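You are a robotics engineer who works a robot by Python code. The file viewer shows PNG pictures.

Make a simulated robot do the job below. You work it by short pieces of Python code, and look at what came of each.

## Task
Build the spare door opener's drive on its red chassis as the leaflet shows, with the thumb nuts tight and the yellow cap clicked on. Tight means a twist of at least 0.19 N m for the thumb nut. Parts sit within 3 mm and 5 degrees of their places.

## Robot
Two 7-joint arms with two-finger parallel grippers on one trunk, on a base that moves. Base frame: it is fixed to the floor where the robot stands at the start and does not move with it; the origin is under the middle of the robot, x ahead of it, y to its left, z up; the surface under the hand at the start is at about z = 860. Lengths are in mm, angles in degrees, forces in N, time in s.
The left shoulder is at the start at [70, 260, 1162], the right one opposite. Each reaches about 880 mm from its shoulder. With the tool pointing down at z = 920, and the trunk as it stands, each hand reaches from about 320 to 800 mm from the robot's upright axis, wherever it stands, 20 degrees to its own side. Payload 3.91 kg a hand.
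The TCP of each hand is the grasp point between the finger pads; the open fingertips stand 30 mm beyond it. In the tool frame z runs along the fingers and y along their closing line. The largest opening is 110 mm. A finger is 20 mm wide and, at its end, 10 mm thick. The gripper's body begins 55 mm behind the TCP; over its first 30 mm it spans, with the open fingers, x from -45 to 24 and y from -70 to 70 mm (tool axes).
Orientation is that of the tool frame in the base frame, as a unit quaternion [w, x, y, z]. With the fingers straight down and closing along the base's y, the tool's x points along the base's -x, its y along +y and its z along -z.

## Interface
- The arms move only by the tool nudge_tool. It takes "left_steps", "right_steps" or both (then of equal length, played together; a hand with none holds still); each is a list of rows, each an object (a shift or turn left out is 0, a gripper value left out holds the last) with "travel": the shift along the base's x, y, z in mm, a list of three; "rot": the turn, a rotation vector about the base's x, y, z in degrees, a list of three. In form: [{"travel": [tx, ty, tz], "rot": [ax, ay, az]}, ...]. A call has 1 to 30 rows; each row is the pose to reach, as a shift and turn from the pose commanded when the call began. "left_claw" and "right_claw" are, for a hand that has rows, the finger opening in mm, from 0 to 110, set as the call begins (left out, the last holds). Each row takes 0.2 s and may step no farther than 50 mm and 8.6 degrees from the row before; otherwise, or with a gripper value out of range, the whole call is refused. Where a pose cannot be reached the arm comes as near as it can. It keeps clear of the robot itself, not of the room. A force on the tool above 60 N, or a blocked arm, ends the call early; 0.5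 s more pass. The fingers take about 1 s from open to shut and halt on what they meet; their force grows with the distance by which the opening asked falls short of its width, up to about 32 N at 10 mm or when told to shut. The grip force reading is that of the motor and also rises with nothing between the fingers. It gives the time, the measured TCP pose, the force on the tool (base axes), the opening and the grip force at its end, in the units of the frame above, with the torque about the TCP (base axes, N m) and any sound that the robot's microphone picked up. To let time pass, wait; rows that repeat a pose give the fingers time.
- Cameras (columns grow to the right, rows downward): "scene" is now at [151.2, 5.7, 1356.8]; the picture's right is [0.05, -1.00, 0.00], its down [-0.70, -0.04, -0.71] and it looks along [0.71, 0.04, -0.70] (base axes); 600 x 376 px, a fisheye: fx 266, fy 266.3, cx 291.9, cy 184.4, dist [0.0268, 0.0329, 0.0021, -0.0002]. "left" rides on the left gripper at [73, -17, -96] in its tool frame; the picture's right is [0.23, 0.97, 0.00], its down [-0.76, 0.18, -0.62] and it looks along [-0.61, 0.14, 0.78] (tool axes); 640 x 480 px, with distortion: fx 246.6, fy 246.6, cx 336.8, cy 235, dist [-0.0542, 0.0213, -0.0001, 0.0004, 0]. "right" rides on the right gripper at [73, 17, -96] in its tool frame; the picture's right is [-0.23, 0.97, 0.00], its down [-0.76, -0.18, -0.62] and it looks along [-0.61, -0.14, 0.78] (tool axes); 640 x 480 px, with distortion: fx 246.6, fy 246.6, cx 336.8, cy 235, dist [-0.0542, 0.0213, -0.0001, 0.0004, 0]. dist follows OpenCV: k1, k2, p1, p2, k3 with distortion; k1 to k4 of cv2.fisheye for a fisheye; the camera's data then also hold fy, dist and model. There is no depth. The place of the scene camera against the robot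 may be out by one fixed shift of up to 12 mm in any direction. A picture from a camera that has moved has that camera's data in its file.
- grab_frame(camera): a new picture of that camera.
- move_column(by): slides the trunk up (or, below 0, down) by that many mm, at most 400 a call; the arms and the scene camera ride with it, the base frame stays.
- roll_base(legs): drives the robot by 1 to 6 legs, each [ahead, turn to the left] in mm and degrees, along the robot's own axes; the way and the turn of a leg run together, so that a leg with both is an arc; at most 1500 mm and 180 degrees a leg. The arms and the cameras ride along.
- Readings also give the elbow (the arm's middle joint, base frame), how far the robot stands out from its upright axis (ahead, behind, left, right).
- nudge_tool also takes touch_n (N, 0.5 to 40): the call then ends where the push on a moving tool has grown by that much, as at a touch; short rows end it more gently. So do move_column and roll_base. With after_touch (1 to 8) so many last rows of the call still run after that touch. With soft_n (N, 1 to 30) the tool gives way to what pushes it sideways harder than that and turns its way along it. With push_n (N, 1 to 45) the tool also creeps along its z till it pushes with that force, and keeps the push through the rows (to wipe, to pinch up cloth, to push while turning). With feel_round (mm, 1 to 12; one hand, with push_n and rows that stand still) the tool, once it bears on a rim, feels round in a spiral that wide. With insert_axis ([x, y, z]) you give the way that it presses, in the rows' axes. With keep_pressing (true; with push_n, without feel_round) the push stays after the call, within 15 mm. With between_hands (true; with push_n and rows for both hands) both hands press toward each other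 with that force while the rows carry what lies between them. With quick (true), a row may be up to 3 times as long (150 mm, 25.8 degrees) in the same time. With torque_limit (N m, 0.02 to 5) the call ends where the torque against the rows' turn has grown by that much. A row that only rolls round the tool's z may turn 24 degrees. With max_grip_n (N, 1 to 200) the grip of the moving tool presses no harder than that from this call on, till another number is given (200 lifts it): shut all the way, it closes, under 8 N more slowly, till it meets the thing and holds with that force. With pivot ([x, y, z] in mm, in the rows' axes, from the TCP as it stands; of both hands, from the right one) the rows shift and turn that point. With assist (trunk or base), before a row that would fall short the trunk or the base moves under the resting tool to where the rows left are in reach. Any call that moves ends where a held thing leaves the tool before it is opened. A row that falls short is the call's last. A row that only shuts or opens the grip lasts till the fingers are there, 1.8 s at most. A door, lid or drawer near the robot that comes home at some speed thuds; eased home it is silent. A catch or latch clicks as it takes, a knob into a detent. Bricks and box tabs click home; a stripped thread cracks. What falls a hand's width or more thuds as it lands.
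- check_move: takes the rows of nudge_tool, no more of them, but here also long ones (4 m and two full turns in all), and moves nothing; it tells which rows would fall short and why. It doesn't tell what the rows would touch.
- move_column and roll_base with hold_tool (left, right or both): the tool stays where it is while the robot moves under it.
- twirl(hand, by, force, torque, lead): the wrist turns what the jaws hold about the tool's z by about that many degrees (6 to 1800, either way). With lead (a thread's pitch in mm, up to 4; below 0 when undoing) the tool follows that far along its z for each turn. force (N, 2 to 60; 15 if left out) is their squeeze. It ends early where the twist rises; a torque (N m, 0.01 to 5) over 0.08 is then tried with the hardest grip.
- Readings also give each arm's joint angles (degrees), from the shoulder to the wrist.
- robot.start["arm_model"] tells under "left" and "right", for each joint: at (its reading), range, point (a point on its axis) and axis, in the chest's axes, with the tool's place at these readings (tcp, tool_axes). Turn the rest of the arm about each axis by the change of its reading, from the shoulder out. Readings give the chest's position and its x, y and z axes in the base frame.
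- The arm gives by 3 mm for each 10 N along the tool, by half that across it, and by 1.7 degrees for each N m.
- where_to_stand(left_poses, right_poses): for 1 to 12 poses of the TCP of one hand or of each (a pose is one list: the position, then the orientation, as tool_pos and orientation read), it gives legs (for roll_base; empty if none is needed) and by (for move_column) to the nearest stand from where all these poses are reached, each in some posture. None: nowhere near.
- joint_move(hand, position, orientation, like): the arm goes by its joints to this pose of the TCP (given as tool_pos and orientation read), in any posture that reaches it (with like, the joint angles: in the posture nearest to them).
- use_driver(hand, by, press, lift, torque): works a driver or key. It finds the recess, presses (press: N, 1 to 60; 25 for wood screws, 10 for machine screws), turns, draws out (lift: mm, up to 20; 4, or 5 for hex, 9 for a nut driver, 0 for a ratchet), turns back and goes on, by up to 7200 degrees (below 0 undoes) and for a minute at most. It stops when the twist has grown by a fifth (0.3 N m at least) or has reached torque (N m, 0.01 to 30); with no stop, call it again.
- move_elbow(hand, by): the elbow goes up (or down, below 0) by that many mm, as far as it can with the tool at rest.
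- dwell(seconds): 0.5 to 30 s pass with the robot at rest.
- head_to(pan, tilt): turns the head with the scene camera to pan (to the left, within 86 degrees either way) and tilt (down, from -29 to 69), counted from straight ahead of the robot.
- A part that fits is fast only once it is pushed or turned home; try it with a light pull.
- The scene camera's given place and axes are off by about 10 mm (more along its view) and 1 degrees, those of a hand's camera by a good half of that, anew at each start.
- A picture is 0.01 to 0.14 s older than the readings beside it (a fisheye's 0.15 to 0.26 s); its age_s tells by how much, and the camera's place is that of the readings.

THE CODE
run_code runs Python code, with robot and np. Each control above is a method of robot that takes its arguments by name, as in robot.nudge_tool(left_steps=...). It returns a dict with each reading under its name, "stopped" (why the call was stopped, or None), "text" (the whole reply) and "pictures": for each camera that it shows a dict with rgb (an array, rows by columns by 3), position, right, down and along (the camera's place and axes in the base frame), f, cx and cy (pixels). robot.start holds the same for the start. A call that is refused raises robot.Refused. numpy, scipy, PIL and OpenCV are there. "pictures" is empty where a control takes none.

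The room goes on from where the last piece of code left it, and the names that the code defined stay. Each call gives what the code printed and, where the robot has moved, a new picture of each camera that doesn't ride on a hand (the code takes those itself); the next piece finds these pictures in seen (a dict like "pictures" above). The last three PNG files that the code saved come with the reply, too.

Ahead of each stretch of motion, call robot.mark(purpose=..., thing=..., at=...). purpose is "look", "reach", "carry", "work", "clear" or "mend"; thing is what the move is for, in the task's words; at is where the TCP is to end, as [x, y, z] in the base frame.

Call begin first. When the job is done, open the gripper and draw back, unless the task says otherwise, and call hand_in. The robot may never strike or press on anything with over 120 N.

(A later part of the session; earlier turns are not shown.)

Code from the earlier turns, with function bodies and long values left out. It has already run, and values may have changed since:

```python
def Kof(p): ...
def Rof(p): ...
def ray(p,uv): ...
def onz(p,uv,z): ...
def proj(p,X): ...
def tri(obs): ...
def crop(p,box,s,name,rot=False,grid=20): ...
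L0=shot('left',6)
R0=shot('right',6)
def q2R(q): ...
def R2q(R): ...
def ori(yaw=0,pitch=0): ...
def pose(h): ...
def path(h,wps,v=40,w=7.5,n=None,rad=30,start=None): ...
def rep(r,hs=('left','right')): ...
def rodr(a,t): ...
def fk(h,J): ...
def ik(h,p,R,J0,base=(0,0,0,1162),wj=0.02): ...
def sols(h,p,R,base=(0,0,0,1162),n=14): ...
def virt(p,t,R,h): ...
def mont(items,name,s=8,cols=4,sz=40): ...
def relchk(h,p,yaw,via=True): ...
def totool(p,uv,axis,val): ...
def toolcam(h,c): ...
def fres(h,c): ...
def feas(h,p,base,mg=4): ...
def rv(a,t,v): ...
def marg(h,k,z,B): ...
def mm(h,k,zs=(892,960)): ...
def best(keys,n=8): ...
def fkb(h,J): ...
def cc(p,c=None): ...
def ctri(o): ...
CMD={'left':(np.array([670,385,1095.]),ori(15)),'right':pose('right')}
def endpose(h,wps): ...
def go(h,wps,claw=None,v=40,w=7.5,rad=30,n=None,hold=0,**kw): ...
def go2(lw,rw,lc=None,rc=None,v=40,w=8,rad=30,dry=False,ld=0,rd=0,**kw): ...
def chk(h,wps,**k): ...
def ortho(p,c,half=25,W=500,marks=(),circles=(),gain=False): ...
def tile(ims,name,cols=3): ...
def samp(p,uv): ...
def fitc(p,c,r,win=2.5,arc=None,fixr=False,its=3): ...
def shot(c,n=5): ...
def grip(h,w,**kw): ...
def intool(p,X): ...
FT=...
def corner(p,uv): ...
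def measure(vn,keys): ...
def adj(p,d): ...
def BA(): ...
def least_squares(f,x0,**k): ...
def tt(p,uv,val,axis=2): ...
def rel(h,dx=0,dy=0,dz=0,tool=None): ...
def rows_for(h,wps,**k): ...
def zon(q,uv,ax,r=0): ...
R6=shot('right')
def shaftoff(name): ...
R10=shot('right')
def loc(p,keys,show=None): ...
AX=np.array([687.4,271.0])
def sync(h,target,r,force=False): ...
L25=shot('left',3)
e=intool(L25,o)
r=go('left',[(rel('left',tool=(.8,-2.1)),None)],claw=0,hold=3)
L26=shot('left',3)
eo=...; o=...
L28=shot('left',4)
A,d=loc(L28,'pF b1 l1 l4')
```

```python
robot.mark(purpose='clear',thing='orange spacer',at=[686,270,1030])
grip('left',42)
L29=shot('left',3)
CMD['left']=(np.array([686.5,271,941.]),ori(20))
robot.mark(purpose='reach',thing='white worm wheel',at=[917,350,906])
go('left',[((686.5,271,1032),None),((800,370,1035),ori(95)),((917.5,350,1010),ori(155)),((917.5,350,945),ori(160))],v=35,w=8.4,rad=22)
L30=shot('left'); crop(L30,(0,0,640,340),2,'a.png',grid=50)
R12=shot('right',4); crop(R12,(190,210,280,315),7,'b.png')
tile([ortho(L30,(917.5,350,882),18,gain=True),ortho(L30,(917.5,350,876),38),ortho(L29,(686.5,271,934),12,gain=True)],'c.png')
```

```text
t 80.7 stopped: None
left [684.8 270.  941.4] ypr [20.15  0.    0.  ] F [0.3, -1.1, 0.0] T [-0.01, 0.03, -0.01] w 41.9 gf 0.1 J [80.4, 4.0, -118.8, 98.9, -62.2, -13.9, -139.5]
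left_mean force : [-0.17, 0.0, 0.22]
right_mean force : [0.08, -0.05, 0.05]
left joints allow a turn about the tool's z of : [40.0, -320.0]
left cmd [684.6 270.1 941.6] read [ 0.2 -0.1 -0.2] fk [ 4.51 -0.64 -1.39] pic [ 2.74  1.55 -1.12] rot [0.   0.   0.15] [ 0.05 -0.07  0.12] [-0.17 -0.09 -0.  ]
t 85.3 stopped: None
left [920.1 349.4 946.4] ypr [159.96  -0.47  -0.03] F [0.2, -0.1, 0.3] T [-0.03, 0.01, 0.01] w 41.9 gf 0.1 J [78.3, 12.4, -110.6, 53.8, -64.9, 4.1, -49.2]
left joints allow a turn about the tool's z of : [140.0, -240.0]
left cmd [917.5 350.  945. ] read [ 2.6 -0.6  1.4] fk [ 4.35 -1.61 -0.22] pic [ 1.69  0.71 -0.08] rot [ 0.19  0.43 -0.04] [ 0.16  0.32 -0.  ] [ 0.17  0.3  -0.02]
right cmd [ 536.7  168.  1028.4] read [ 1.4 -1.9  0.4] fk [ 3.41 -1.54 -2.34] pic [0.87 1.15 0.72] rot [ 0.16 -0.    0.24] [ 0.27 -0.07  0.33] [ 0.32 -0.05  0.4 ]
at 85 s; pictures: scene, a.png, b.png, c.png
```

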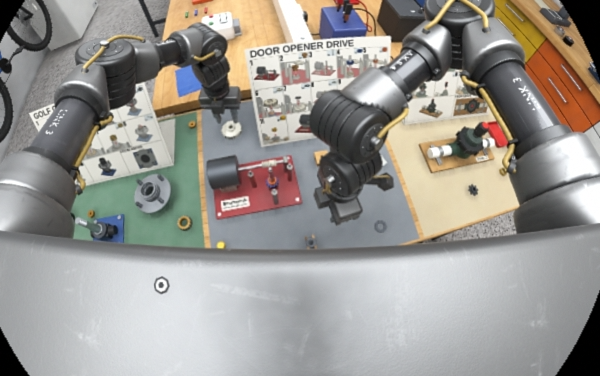

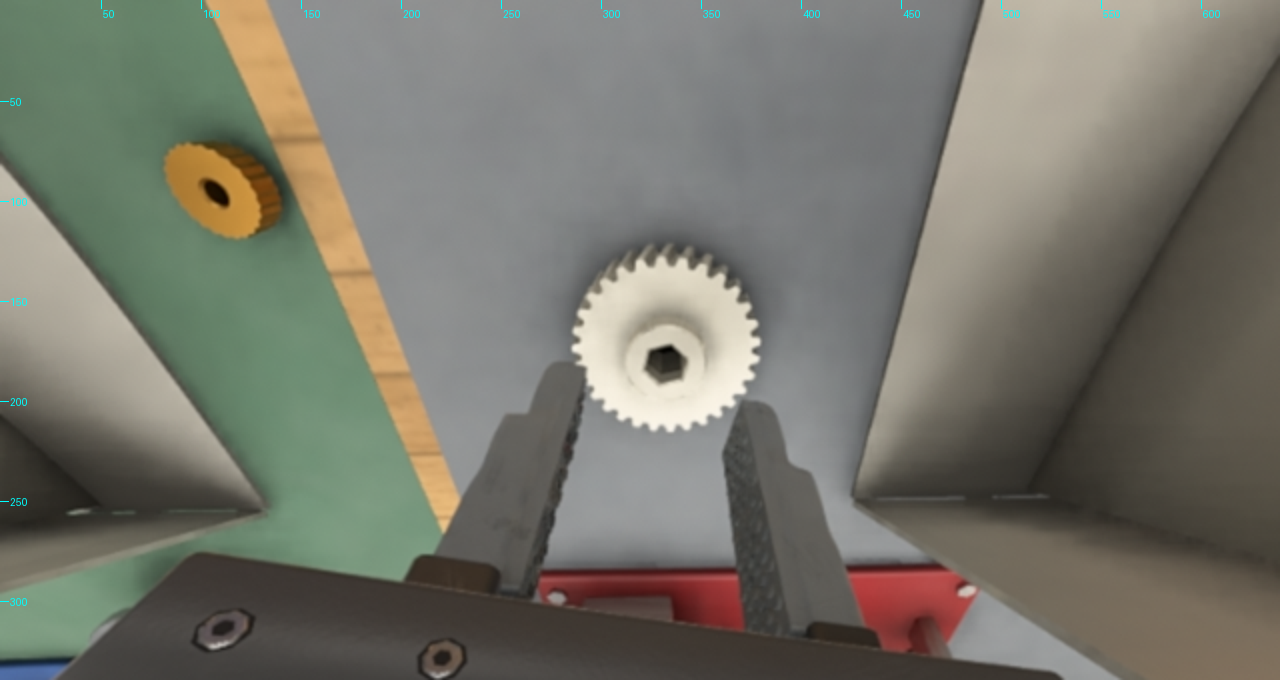

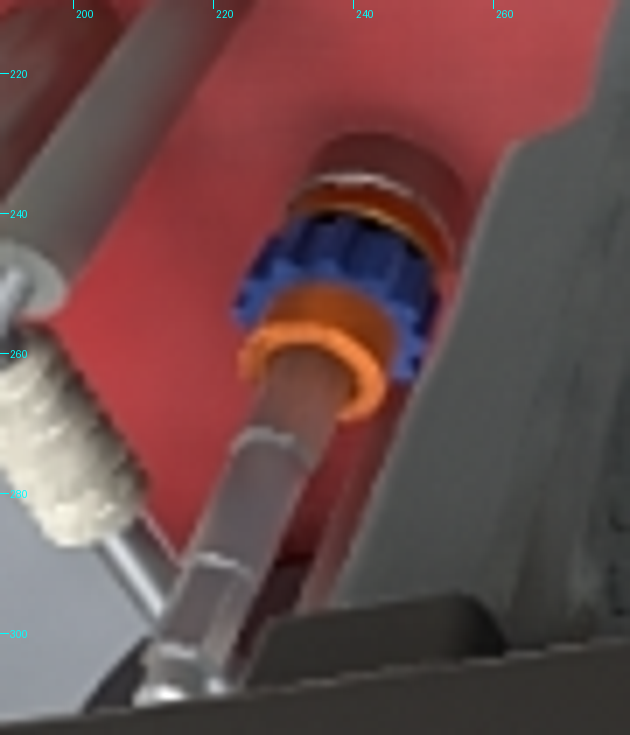

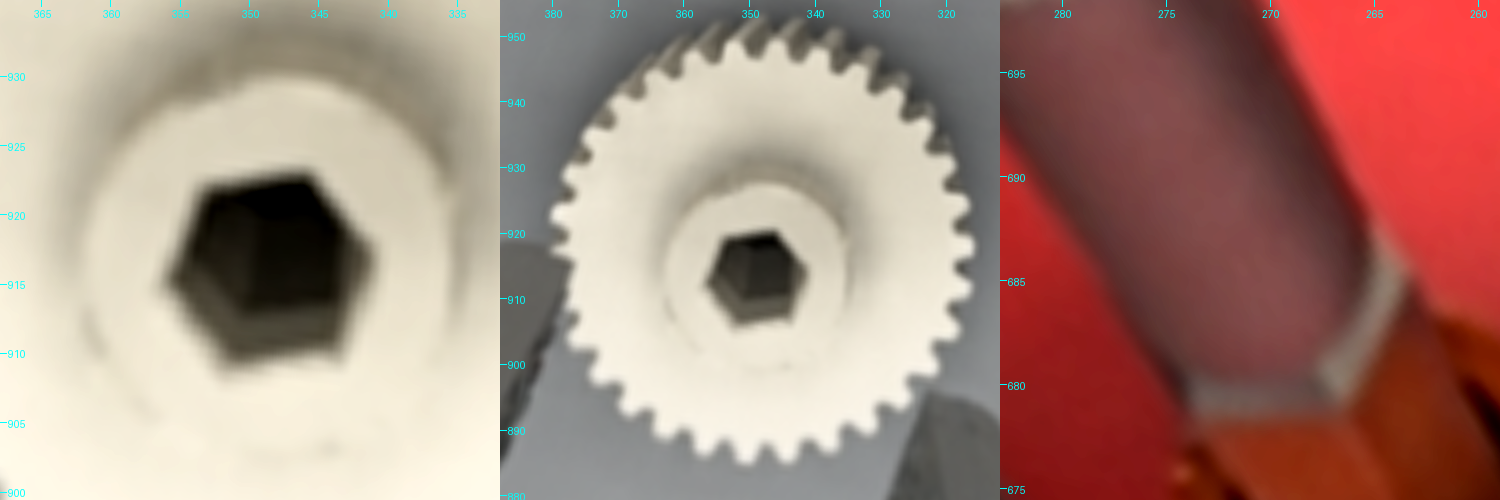

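```python
go('left',[((916.6,348.4,906),None)],v=15)
L31=shot('left',3); o=fitc(L31,(916.6,348.4,882),7); e=intool(L31,o); print(o,e); crop(L31,(250,130,410,270),5,'a.png')
```

```text
t 86.3 stopped: None
left [917.1 347.5 906.3] ypr [159.96  -0.34   0.06] F [-0.6, 0.9, 1.8] T [-0.04, 0.04, 0.0] w 41.9 gf 0.0 J [74.1, 9.3, -112.7, 46.1, -61.2, 5.4, -52.4]
left joints allow a turn about the tool's z of : [140.0, -360.0]
left cmd [916.6 348.4 906. ] read [ 0.5 -0.9  0.3] fk [ 3.53 -1.42 -1.65] pic [ 0.25  1.28 -1.  ] rot [ 0.06  0.34 -0.04] [ 0.16  0.31 -0.16] [ 0.23  0.28 -0.15]
[916.6  348.11 882.     6.78   0.18] [ 0.1   0.28 24.  ]
at 86 s; pictures: scene, a.png
```

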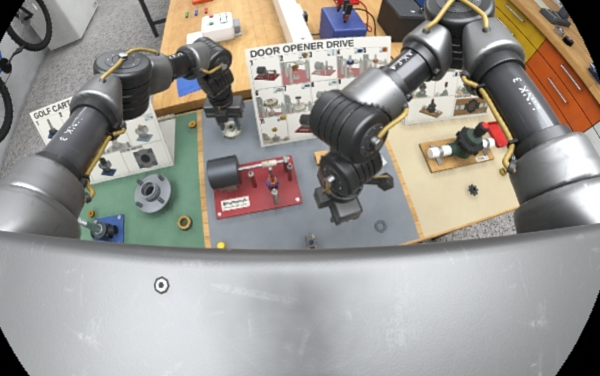

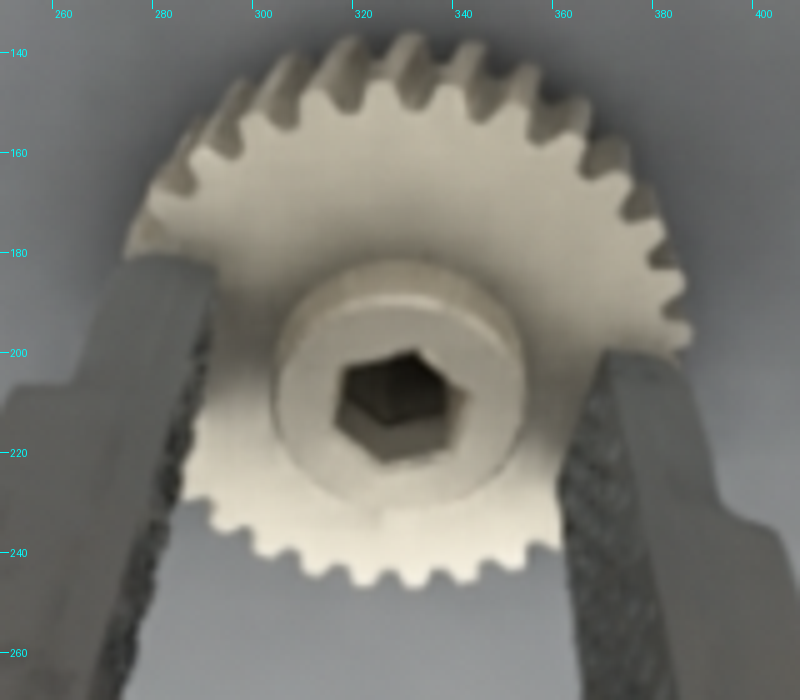

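```python
r=grip('left',0)
if 24<r['left_grip_width']<31:
    robot.mark(purpose='carry',thing='white worm wheel',at=[687,271,962])
    go('left',[(rel('left',0,0,60),None),((830,330,1052),ori(157)),((686.5,271,1052),ori(154)),((686.5,271,1034),None)],v=32,rad=20)
    L32=shot('left',4); A,d=loc(L32,'pL pR sR sL b3',show='b.png'); o=fitc(L32,L32['tcp']-[0,0,24],6.8); eo=intool(L32,o); print(o,eo)
    gc=A['tcp']+A['R'].apply(eo); print(gc,AX-gc[:2]); crop(L32,(220,60,440,270),4,'a.png',grid=20)
    R13=shot('right',3); crop(R13,(190,210,280,315),7,'c.png')
```

```text
t 87.3 stopped: None
left [917.3 347.6 906.4] ypr [159.96  -0.34   0.06] F [0.4, -0.2, 0.5] T [-0.01, -0.01, 0.01] w 26.8 gf 31.5 J [74.1, 9.4, -112.7, 46.1, -61.1, 5.3, -52.3]
left_mean force : [-0.02, 0.02, 1.11]
right_mean force : [0.12, 0.08, 0.16]
left joints allow a turn about the tool's z of : [140.0, -360.0]
t 90.2 stopped: None
left [ 686.8  274.5 1036.2] ypr [154.12  -0.47  -0.01] F [0.2, 0.2, -0.8] T [0.04, 0.01, -0.03] w 26.8 gf 31.6 J [89.5, 6.8, -110.6, 109.9, -70.6, -7.1, 2.4]
left joints allow a turn about the tool's z of : [180.0, -170.0]
left cmd [ 686.5  271.  1034. ] read [0.3 3.5 2.2] fk [3.92 1.97 0.8 ] pic [2.63 4.96 2.27] rot [0.21 0.42 0.12] [0.11 0.24 0.02] [0.24 0.24 0.05]
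loc [1.38 3.05 0.73 0.2  0.02 0.01] px [0.52 0.37 0.38 0.32 0.35]
[ 686.37  270.91 1010.      6.92    0.18] [-0.08  0.14 24.  ]
[ 687.74  274.05 1010.73] [-0.34 -3.05]
right cmd [ 536.7  168.  1028.4] read [ 1.3 -1.8  0.5] fk [ 3.41 -1.54 -2.34] pic [0.78 1.25 0.82] rot [ 0.16 -0.    0.24] [ 0.27 -0.07  0.43] [ 0.32 -0.05  0.4 ]
at 90 s; pictures: scene, b.png, a.png, c.png
```

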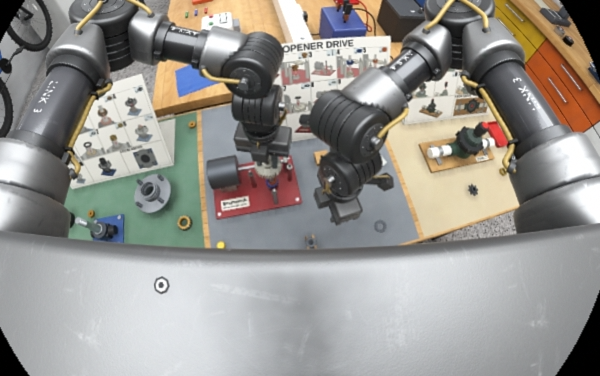

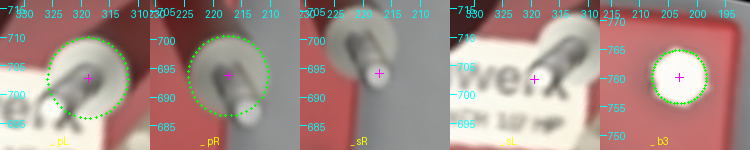

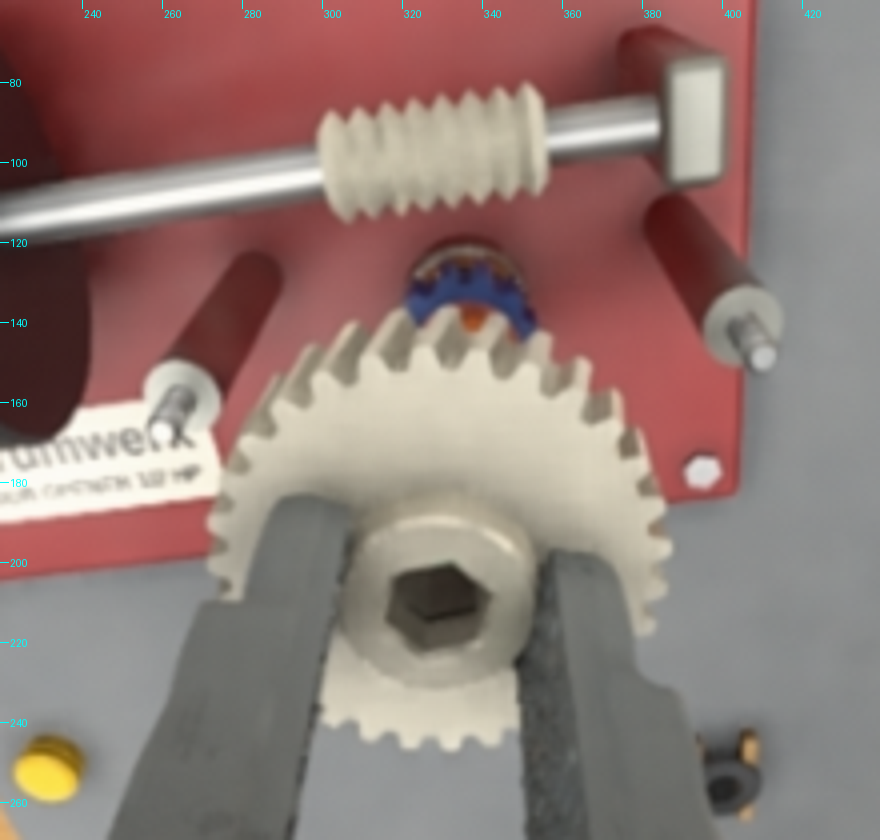

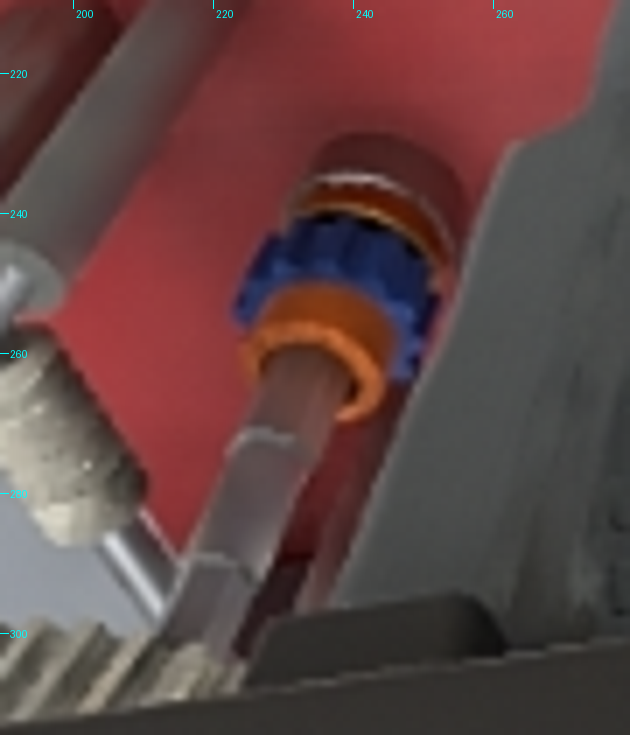

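```python
AX=np.array([686.9,271.0])
go('left',[(rel('left',-.8,-3.1,-3),None),(rel('left',-.8,-3.1,-7),None)],v=3,rad=1)
L33=shot('left',3); A,d=loc(L33,'pL pR sR sL b3'); e=AX-A['tcp'][:2]; print(e)
if np.linalg.norm(e)<1.8:
    go('left',[(rel('left',e[0],e[1],-3),None),(rel('left',e[0],e[1],-70),None)],v=4.5,rad=1,touch_n=4)
L34=shot('left',4); A,d=loc(L34,'pR b3'); print(A['tcp']); crop(L34,(180,60,480,300),4,'a.png',grid=20)
R14=shot('right',3); crop(R14,(170,210,280,315),7,'c.png')
```

```text
t 91.3 stopped: None
left [ 686.2  270.7 1028.5] ypr [154.12  -0.22   0.05] F [-0.2, -0.7, -0.6] T [0.0, 0.0, -0.02] w 26.8 gf 31.4 J [88.5, 6.0, -111.0, 108.4, -70.2, -7.6, 1.8]
left joints allow a turn about the tool's z of : [180.0, -170.0]
left cmd [ 685.7  267.9 1027. ] read [0.5 2.8 1.5] fk [ 3.55  0.31 -0.47] pic [0.98 1.54 0.23] rot [0.05 0.22 0.12] [0.11 0.35 0.07] [0.21 0.21 0.03]
loc [ 2.38  1.34  0.95  0.35  0.36 -0.02] px [0.26 0.24 0.59 0.47 0.32]
[-1.18  1.76]
left cmd [ 685.7  267.9 1027. ] read [0.5 2.8 1.5] fk [ 3.55  0.31 -0.47] pic [0.98 1.54 0.23] rot [0.05 0.22 0.12] [0.11 0.35 0.07] [0.21 0.21 0.03]
loc [ 1.09  1.44 -0.53  0.19  0.    0.13] px [0.23 0.34]
[ 686.79  269.34 1026.47]
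right cmd [ 536.7  168.  1028.4] read [ 1.1 -1.7  0.5] fk [ 3.41 -1.54 -2.34] pic [0.51 1.25 0.82] rot [ 0.24 -0.08  0.24] [ 0.27 -0.07  0.43] [ 0.32 -0.06  0.39]
at 91 s; pictures: scene, a.png, c.png
```

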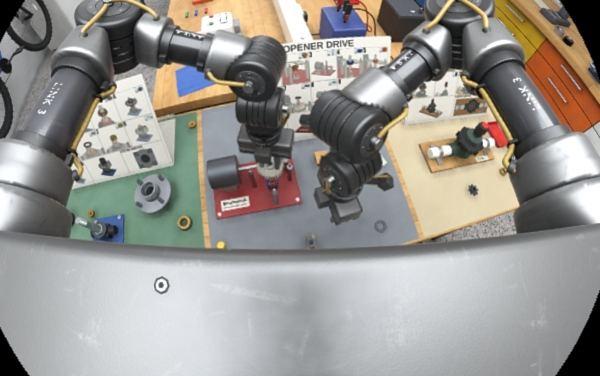

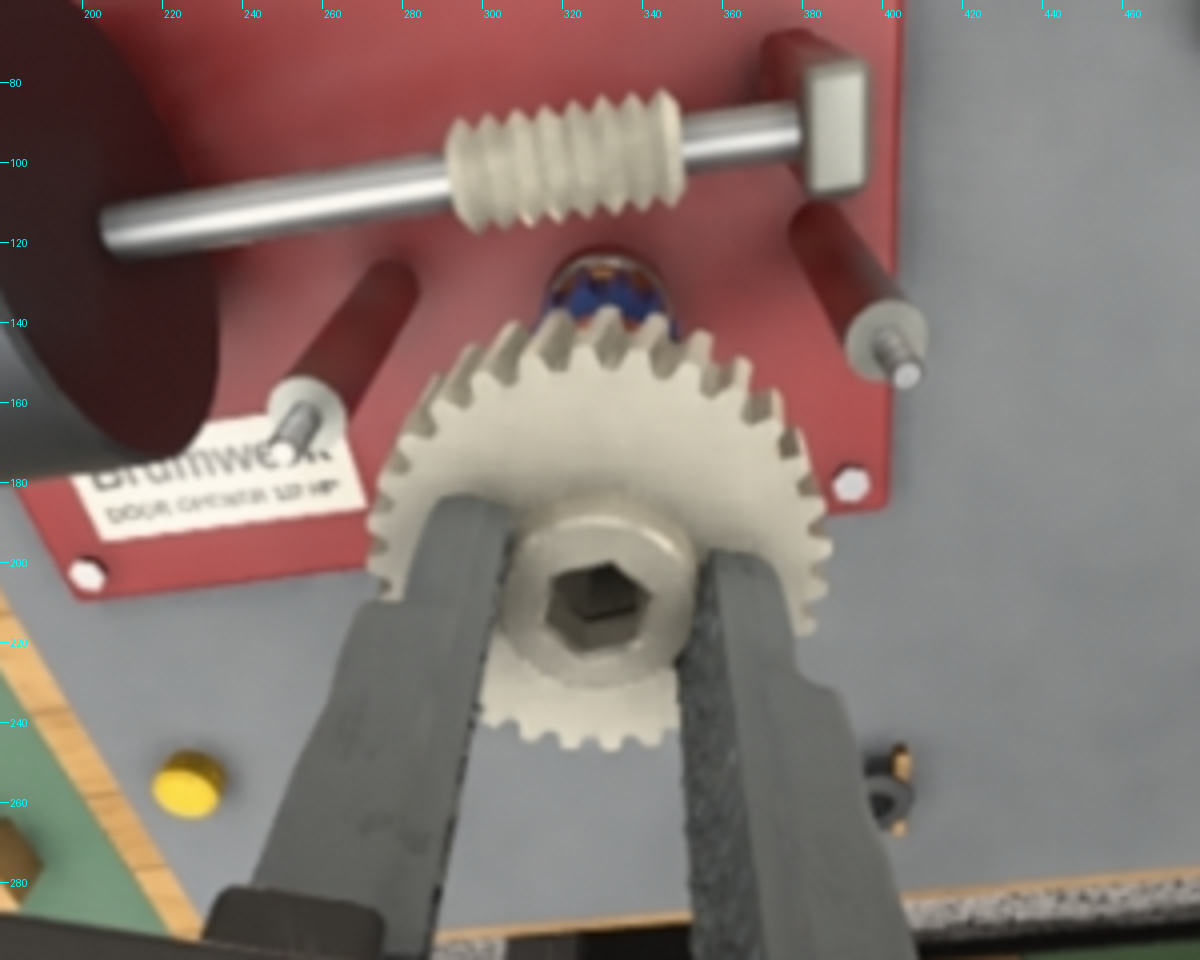

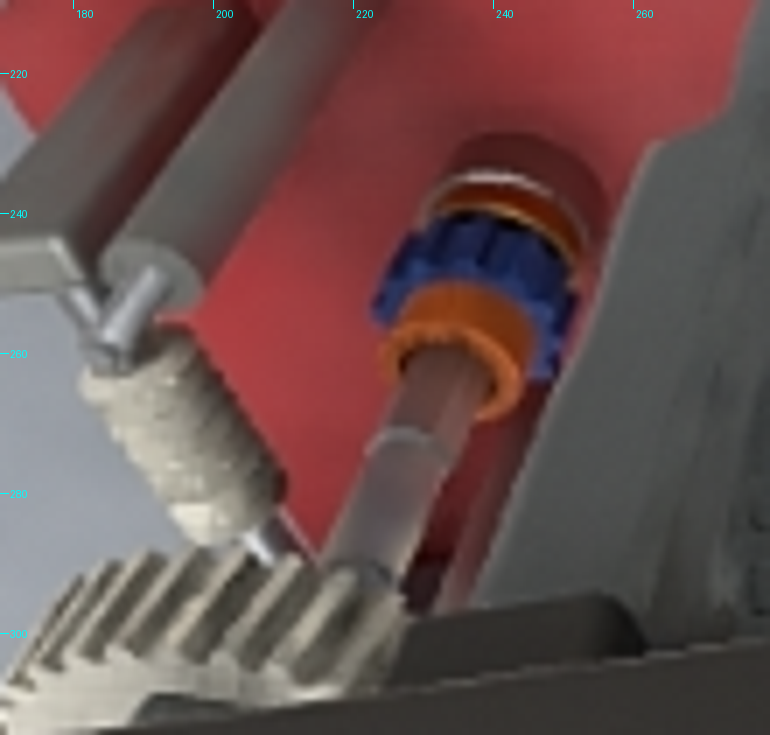

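```python
go('left',[(rel('left',-.6,1.6,-2),None),(rel('left',-.6,1.6,-70),None)],v=4,rad=1,touch_n=4)
L34=shot('left',4); A,d=loc(L34,'pR b3'); print(A['tcp']); crop(L34,(180,60,480,300),4,'a.png',grid=20)
R14=shot('right',3); crop(R14,(170,210,280,315),7,'c.png')
```

```text
t 95.4 stopped: stopped in row 18 (left hand): the force on the tool changed by as much as was asked; the commanded pose now lies on the row's line, as far along as the tool got
left [686.1 269.7 964.4] ypr [154.1   -0.47  -0.01] F [-1.2, 0.0, 0.4] T [0.03, 0.03, -0.04] w 26.8 gf 31.8 J [81.2, 5.1, -114.8, 101.3, -66.4, -13.1, -4.2]
left joints allow a turn about the tool's z of : [180.0, -180.0]
stopped in row 18 (left hand) : the force on the tool changed by as much as was asked; the commanded pose now lies on the row's line, as far along as the tool got
left resync, off by [1.  0.2 7.4] 0.5
left cmd [686.1 269.7 964.4] read [0. 0. 0.] fk [ 1.89 -1.12 -1.95] pic [-1.64  0.77 -0.62] rot [0.21 0.42 0.1 ] [0.12 0.35 0.04] [ 0.32  0.22 -0.01]
loc [-0.34 -0.15 -1.41  0.33  0.09  0.17] px [0.27 0.32]
[685.76 269.55 962.99]
right cmd [ 536.7  168.  1028.4] read [ 1.  -1.6  0.5] fk [ 3.41 -1.54 -2.34] pic [0.51 1.34 0.82] rot [ 0.16 -0.    0.24] [ 0.27 -0.07  0.43] [ 0.31 -0.06  0.39]
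at 95 s; pictures: scene, a.png, c.png
```

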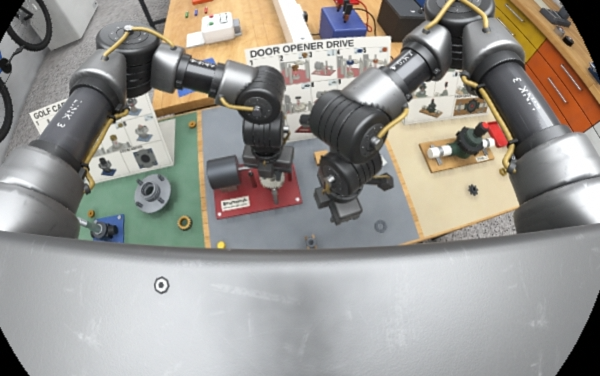

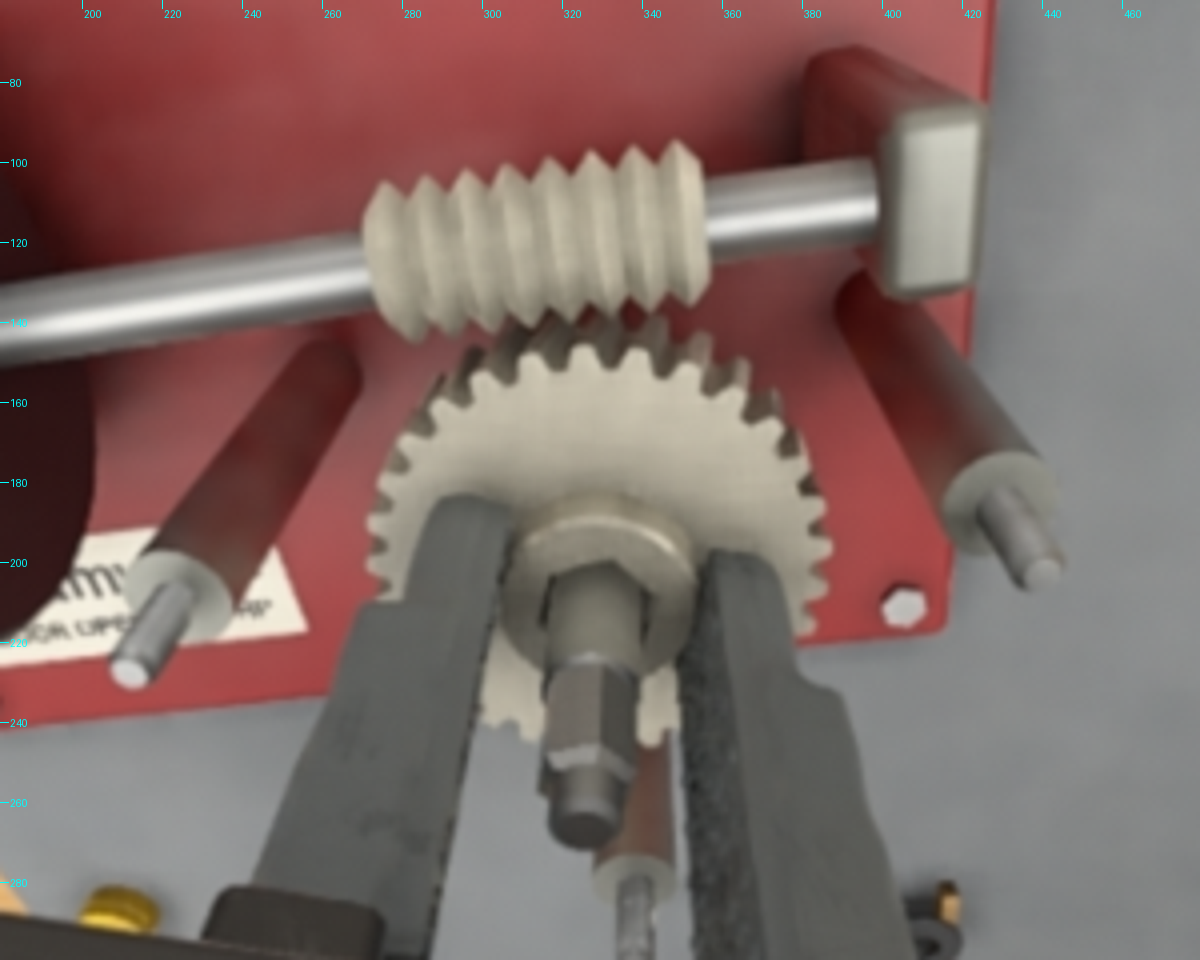

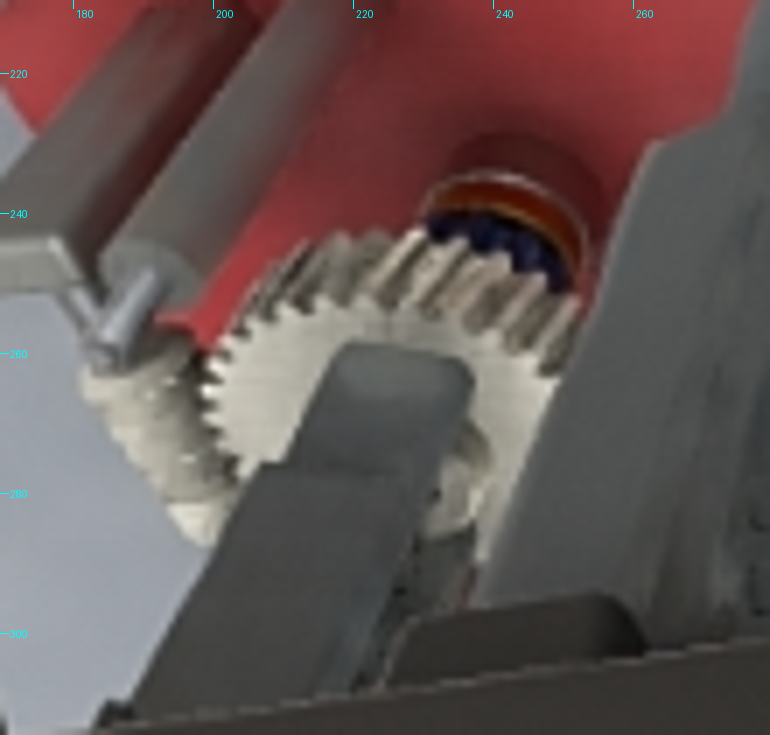

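```python
W=ctri([(R10,(377,173)),(R6,(463,231.5)),(L0,(194.5,95)),(R0,(477.5,112.5))]);print(W)
LW=[((686,270,1030),None),((660,600,1015),ori(160)),((560,690,955),None),((549.6,694.4,935),None)]
RW=[((W[0][0],W[0][1],970),ori(85)),((W[0][0],W[0][1],925),None)]
CMD['left']=(np.array([685.1,269.5,963.]),ori(154))
go2(LW,RW,dry=True,v=35,rad=20)
robot.mark(purpose='clear',thing='white worm wheel',at=[686,270,1030])
grip('left',40)
L35=shot('left',5); A,d=loc(L35,'pR b3 pL b1 sL'); tile([ortho(A,(686.5,270.5,974),10,gain=True),ortho(A,(686.5,270.5,939),16,gain=True)],'a.png')
```

```text
(array([498.27, 219.1 , 878.86]), [array([3. , 5.8]), array([ 2.8, -9.1]), array([-2.4, -2.3]), array([ 4.9, -1.3])])
17 every row is in reach
t 95.9 stopped: None
left [686.4 269.6 964.2] ypr [154.1   -0.47  -0.01] F [0.4, -0.4, 0.8] T [0.03, -0.02, -0.02] w 40.6 gf 0.2 J [81.2, 5.1, -114.9, 101.2, -66.4, -13.1, -4.2]
left_mean force : [-0.34, -0.31, 0.0]
right_mean force : [-0.16, 0.38, 0.02]
left joints allow a turn about the tool's z of : [180.0, -180.0]
left cmd [685.1 269.5 963. ] read [1.3 0.1 1.2] fk [ 3.54 -0.36 -1.04] pic [-0.24  0.86  0.58] rot [0.21 0.42 0.1 ] [0.22 0.29 0.12] [ 0.32  0.22 -0.  ]
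loc [1.38 0.18 0.61 0.25 0.34 0.21] px [0.28 0.31 0.57 0.24 0.54]
at 96 s; pictures: scene, a.png
```

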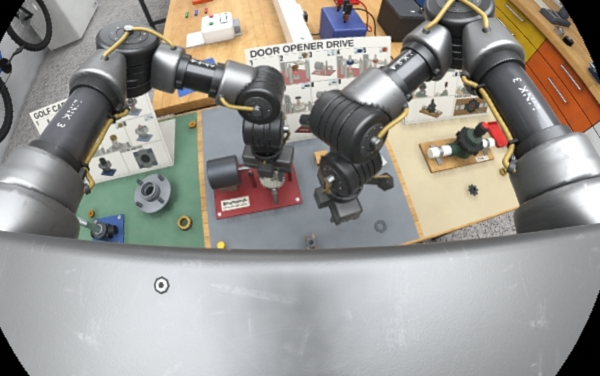

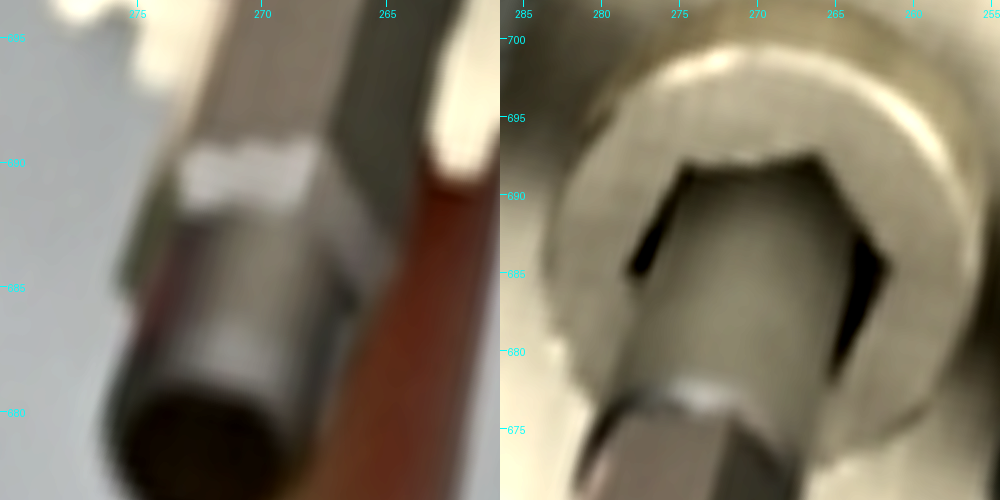

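```python
W=ctri([(R10,(377,173)),(R6,(463.3,215)),(L0,(194.5,95)),(R0,(477.5,112.5))]);print(W)
assert max(np.abs(W[1]).ravel())<3
RW=[((W[0][0],W[0][1],975),ori(85)),((W[0][0],W[0][1],925),None)]
robot.mark(purpose='reach',thing='washer (right hand) and thumb nut (left hand)',at=[float(W[0][0]),float(W[0][1]),896])
go2(LW,RW,v=35,rad=20,rd=4)
L36=shot('left');R15=shot('right'); crop(L36,(0,0,640,340),2,'a.png',grid=50);crop(R15,(270,130,400,250),7,'b.png',grid=10)
tile([ortho(R15,W[0],28),ortho(R6,W[0],28),ortho(L36,FT['nutA'][:3],18)],'c.png')
```

```text
(array([501.59, 216.87, 868.9 ]), [array([-1.5,  0.6]), array([-0.1,  0.4]), array([-0.4, -1.2]), array([-0.3, -0. ])])
t 99.9 stopped: None
left [550.6 695.5 937.5] ypr [159.83  -0.02  -0.11] F [0.6, 0.5, 0.7] T [0.01, 0.05, 0.0] w 40.6 gf 0.0 J [60.5, 81.8, -126.0, 134.4, -35.0, -43.3, -62.8]
right [501.9 215.5 925.7] ypr [85.38 -0.16  0.17] F [-0.3, 0.1, 0.0] T [0.0, 0.02, 0.0] w 37.9 gf 0.0 J [73.3, -6.5, -125.9, 119.4, -67.5, -30.8, 113.1]
left joints allow a turn about the tool's z of : [110.0, -230.0]
right joints allow a turn about the tool's z of : [60.0, -290.0]
left cmd [549.6 694.4 935. ] read [1.  1.1 2.5] fk [ 2.67  1.03 -0.04] pic [-0.5   3.29  1.37] rot [ 0.11 -0.02 -0.17] [ 0.14 -0.07 -0.13] [ 0.19 -0.04 -0.21]
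right cmd [501.59 216.87 925.  ] read [ 0.31 -1.37  0.7 ] fk [ 1.95 -2.3  -1.75] pic [-0.94 -0.07  0.96] rot [0.17 0.15 0.38] [0.17 0.01 0.44] [0.1  0.14 0.25]
at 100 s; pictures: scene, a.png, b.png, c.png
```

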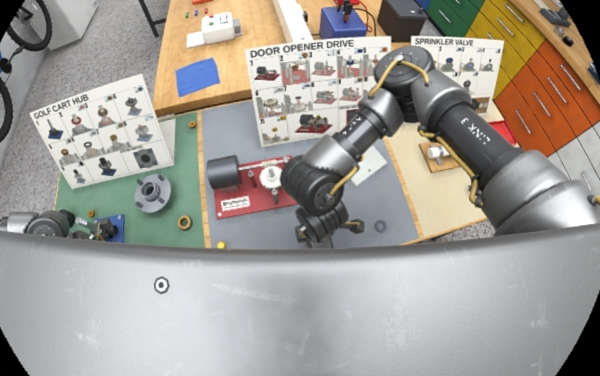

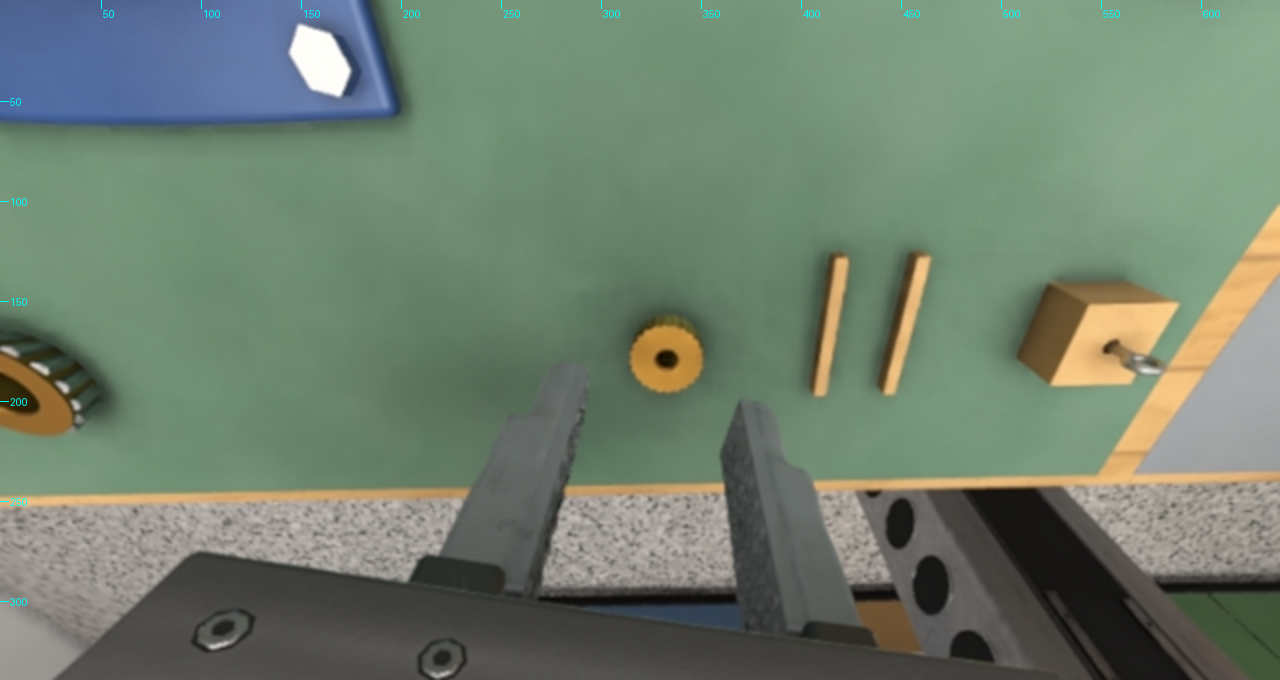

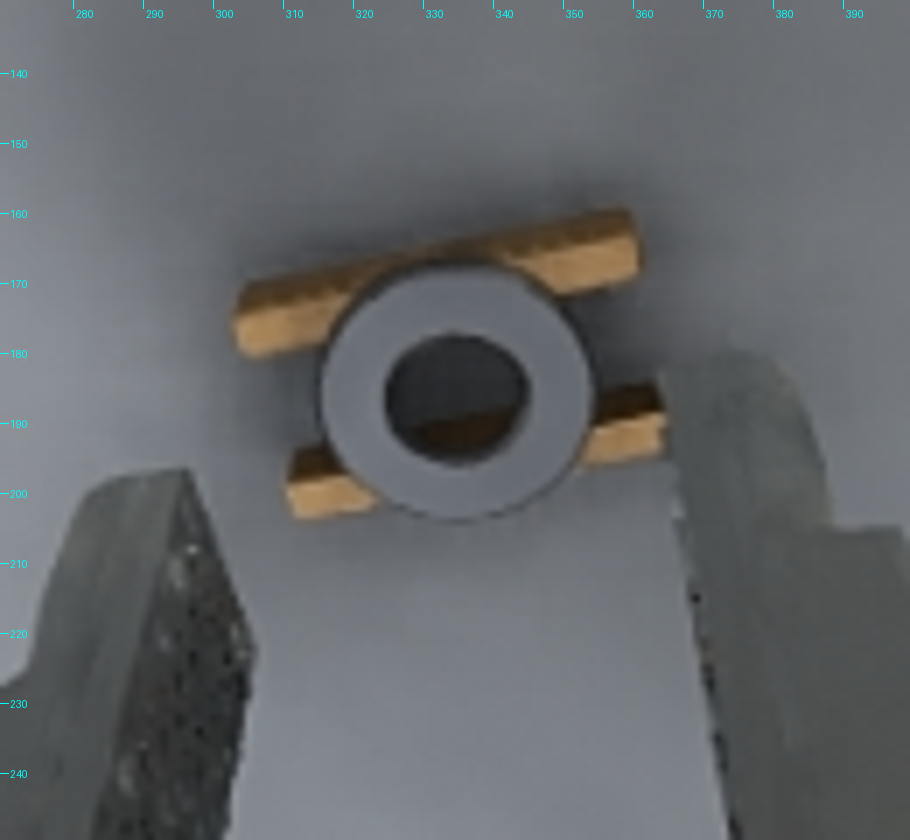

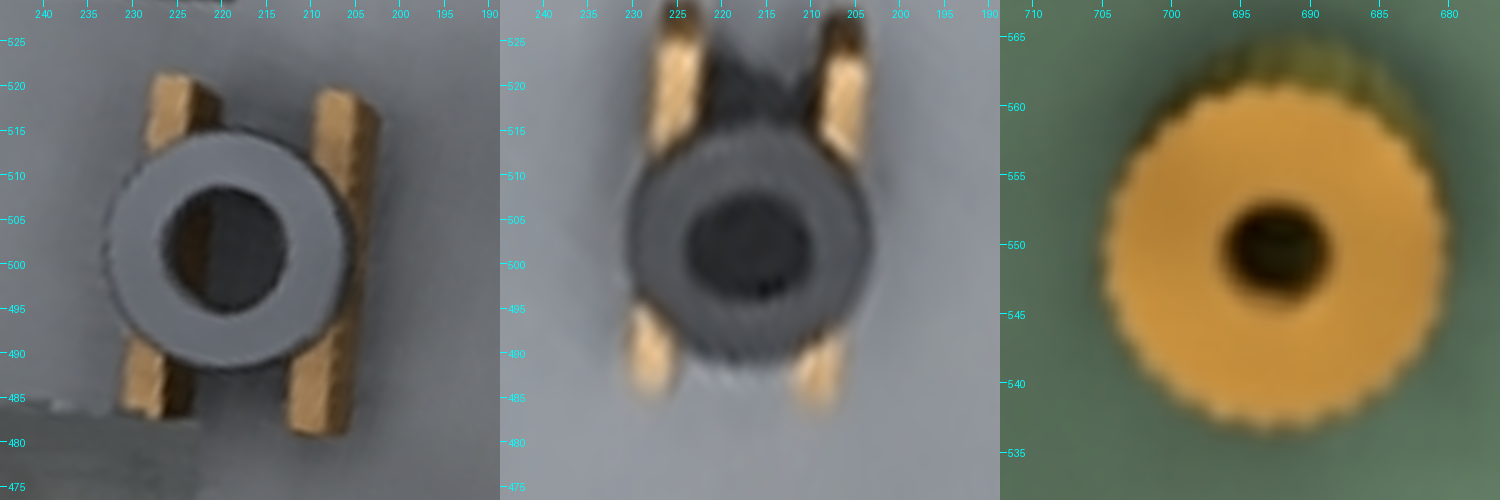

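```python
o=fitc(R15,(501.7,219.3,869.3),7); n=fitc(L36,(549.3,692.4,871),12.4,arc=[(50,290)]); print(o,n)
go2([((n[0],n[1],915),None),((n[0],n[1],893),None)],[((o[0],o[1]-.5,905),ori(175)),((o[0],o[1]-.5,894.5),None)],v=8,rad=3,w=8.4)
L37=shot('left',4);R16=shot('right',4)
o=fitc(R16,o[:3],7); ew=intool(R16,o); n=fitc(L37,n[:3],12.4,arc=[(50,290)]); en=intool(L37,n); print(o,ew,n,en)
crop(L37,(250,140,410,260),5,'a.png');crop(R16,(250,140,410,260),5,'b.png')
```

```text
[501.55 219.45 869.3    7.06   0.09] [549.21 692.53 871.    12.16   0.1 ]
t 102.9 stopped: None
left [549.1 694.2 894.1] ypr [159.85   0.     0.  ] F [-0.3, -0.5, 1.0] T [0.01, 0.0, 0.0] w 40.6 gf 0.1 J [54.0, 76.4, -126.7, 127.4, -24.8, -43.0, -67.7]
right [502.7 218.3 893.6] ypr [175.19  -0.35  -0.1 ] F [-0.1, -0.1, 0.3] T [-0.02, -0.03, 0.01] w 37.9 gf 0.0 J [70.0, -6.0, -128.2, 113.4, -63.7, -31.7, 16.8]
left joints allow a turn about the tool's z of : [100.0, -240.0]
right joints allow a turn about the tool's z of : [160.0, -190.0]
left cmd [549.21 692.53 893.  ] read [-0.11  1.67  1.1 ] fk [ 3.13  0.33 -0.28] pic [0.37 3.32 0.4 ] rot [-0.   -0.   -0.15] [ 0.01 -0.04 -0.13] [ 0.14 -0.09 -0.18]
right cmd [501.55 218.95 894.5 ] read [ 1.15 -0.65 -0.9 ] fk [ 4.04 -2.17 -2.87] pic [ 1.06  0.25 -1.09] rot [0.13 0.34 0.19] [0.09 0.45 0.32] [0.14 0.45 0.26]
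[498.78 218.73 869.3    6.38   0.09] [-2.74  0.47 25.2 ] [548.87 692.84 871.    12.22   0.07] [-0.42 -0.17 22.  ]
at 103 s; pictures: scene, a.png, b.png
```

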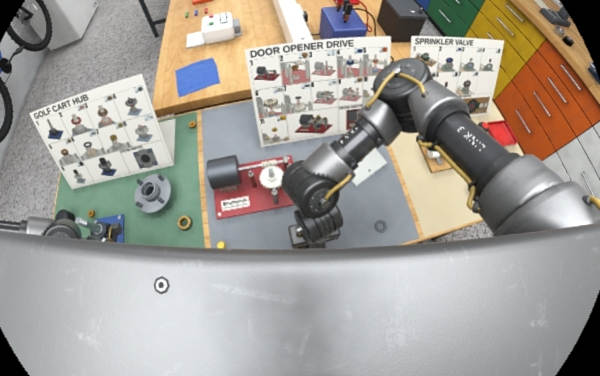

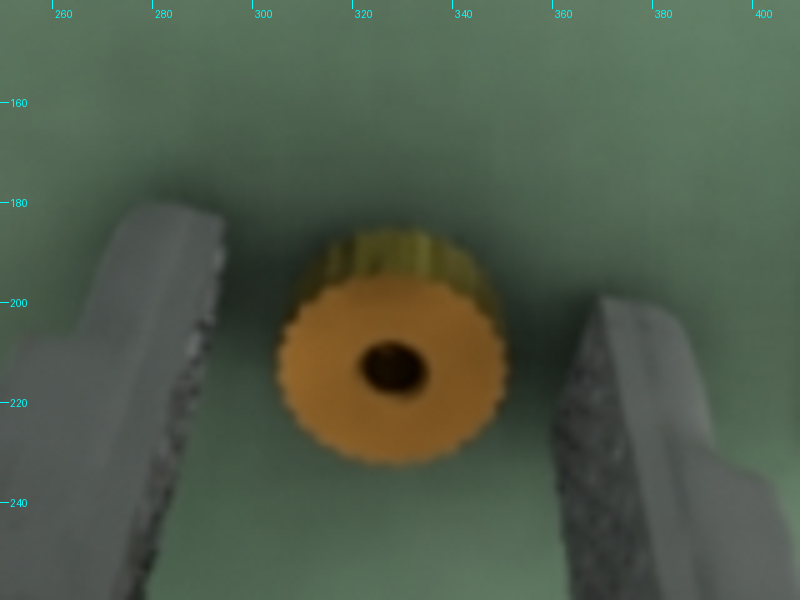

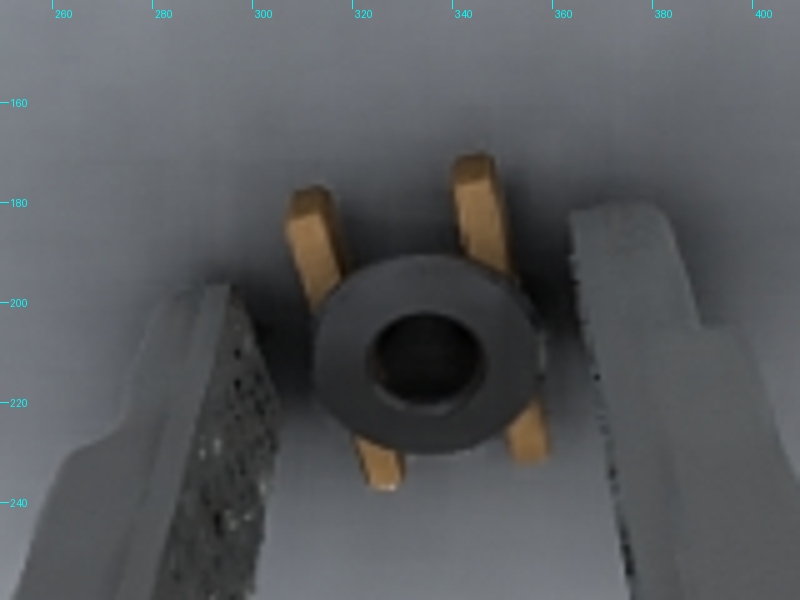

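```python
r=go2([(rel('left',tool=(-.5,-.1)),None)],[(rel('right',tool=(-2.2,.6)),None)],lc=0,rc=0,v=1.2)
L38=shot('left',4);R17=shot('right',4)
o=fitc(R17,R17['tcp']-[0,0,24.5],13.2,arc=[(-50,50),(130,230)]); n=fitc(L38,L38['tcp']-[0,0,22],12.2,arc=[(110,220),(-60,30)]); print(o,intool(R17,o),n,intool(L38,n))
if 24<r['right_grip_width']<28 and 22<r['left_grip_width']<27:
    robot.mark(purpose='carry',thing='washer',at=[687,271,969])
    go2([(rel('left',0,0,45),None),((600,660,965),None),((665,520,1010),ori(170))],[(rel('right',0,0,60),None),((610,245,1035),None),((686,270.5,1035),ori(175)),((686,270.5,1018),None)],v=30,rad=18)
    R18=shot('right',4); A,d=loc(R18,'pL pR sR sL b3 b1'); print(A['tcp']); crop(R18,(270,130,400,250),7,'a.png',grid=10)
    o=fitc(R18,R18['tcp']-[0,0,24.5],13.2,arc=[(130,230)],fixr=True); print(intool(R18,o))
```

```text
t 103.5 stopped: None
left [549.3 694.6 894. ] ypr [159.85   0.     0.  ] F [-0.6, 0.0, 0.6] T [0.0, 0.03, -0.05] w 23.5 gf 32.4 J [53.8, 76.4, -126.8, 127.4, -24.5, -43.0, -67.9]
right [500.2 217.9 894.5] ypr [175.19  -0.35  -0.1 ] F [-0.5, -0.2, 3.9] T [-0.01, -0.02, -0.01] w 26.8 gf 31.6 J [69.9, -6.0, -128.3, 113.9, -64.0, -32.0, 17.5]
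left joints allow a turn about the tool's z of : [100.0, -240.0]
right joints allow a turn about the tool's z of : [160.0, -190.0]
left cmd [548.77 692.79 893.  ] read [0.53 1.81 1.  ] fk [ 1.97  0.17 -0.7 ] pic [-1.45  2.41  0.57] rot [-0.   -0.   -0.15] [-0.03  0.08 -0.14] [ 0.02  0.05 -0.13]
right cmd [499.31 218.55 894.5 ] read [ 0.89 -0.65  0.  ] fk [ 3.53 -2.79 -2.36] pic [-0.7  -1.53 -0.83] rot [0.13 0.34 0.19] [0.02 0.48 0.2 ] [0.09 0.51 0.27]
[498.63 218.62 870.    13.73   0.1 ] [-0.68 -0.02 24.5 ] [548.81 692.67 871.    12.16   0.09] [ 0.07  0.1  22.  ]
t 106.3 stopped: None
left [ 661.6  518.1 1010.6] ypr [169.79  -0.11   0.01] F [0.1, 0.6, -0.5] T [-0.02, 0.02, -0.03] w 23.4 gf 32.4 J [82.2, 45.2, -114.5, 137.3, -72.8, -25.4, 5.6]
right [ 684.9  269.6 1018.6] ypr [175.19  -0.12  -0.11] F [-0.4, 0.2, -0.1] T [0.01, 0.03, 0.0] w 26.7 gf 32.0 J [88.8, -11.3, -113.1, 91.7, -67.2, -1.8, 1.2]
left joints allow a turn about the tool's z of : [170.0, -160.0]
right joints allow a turn about the tool's z of : [170.0, -180.0]
right cmd [ 686.   270.5 1018. ] read [-1.1 -0.9  0.6] fk [ 2.22 -0.56 -0.17] pic [-2.39  2.45  1.61] rot [0.12 0.11 0.19] [-0.02  0.03  0.23] [-0.1   0.12  0.14]
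loc [0.89 0.94 1.91 0.06 0.04 0.11] px [0.06 0.19 0.66 0.28 0.42 0.47]
[ 686.89  271.44 1019.91]
[-1.4   0.37 24.5 ]
at 106 s; pictures: scene, a.png
```

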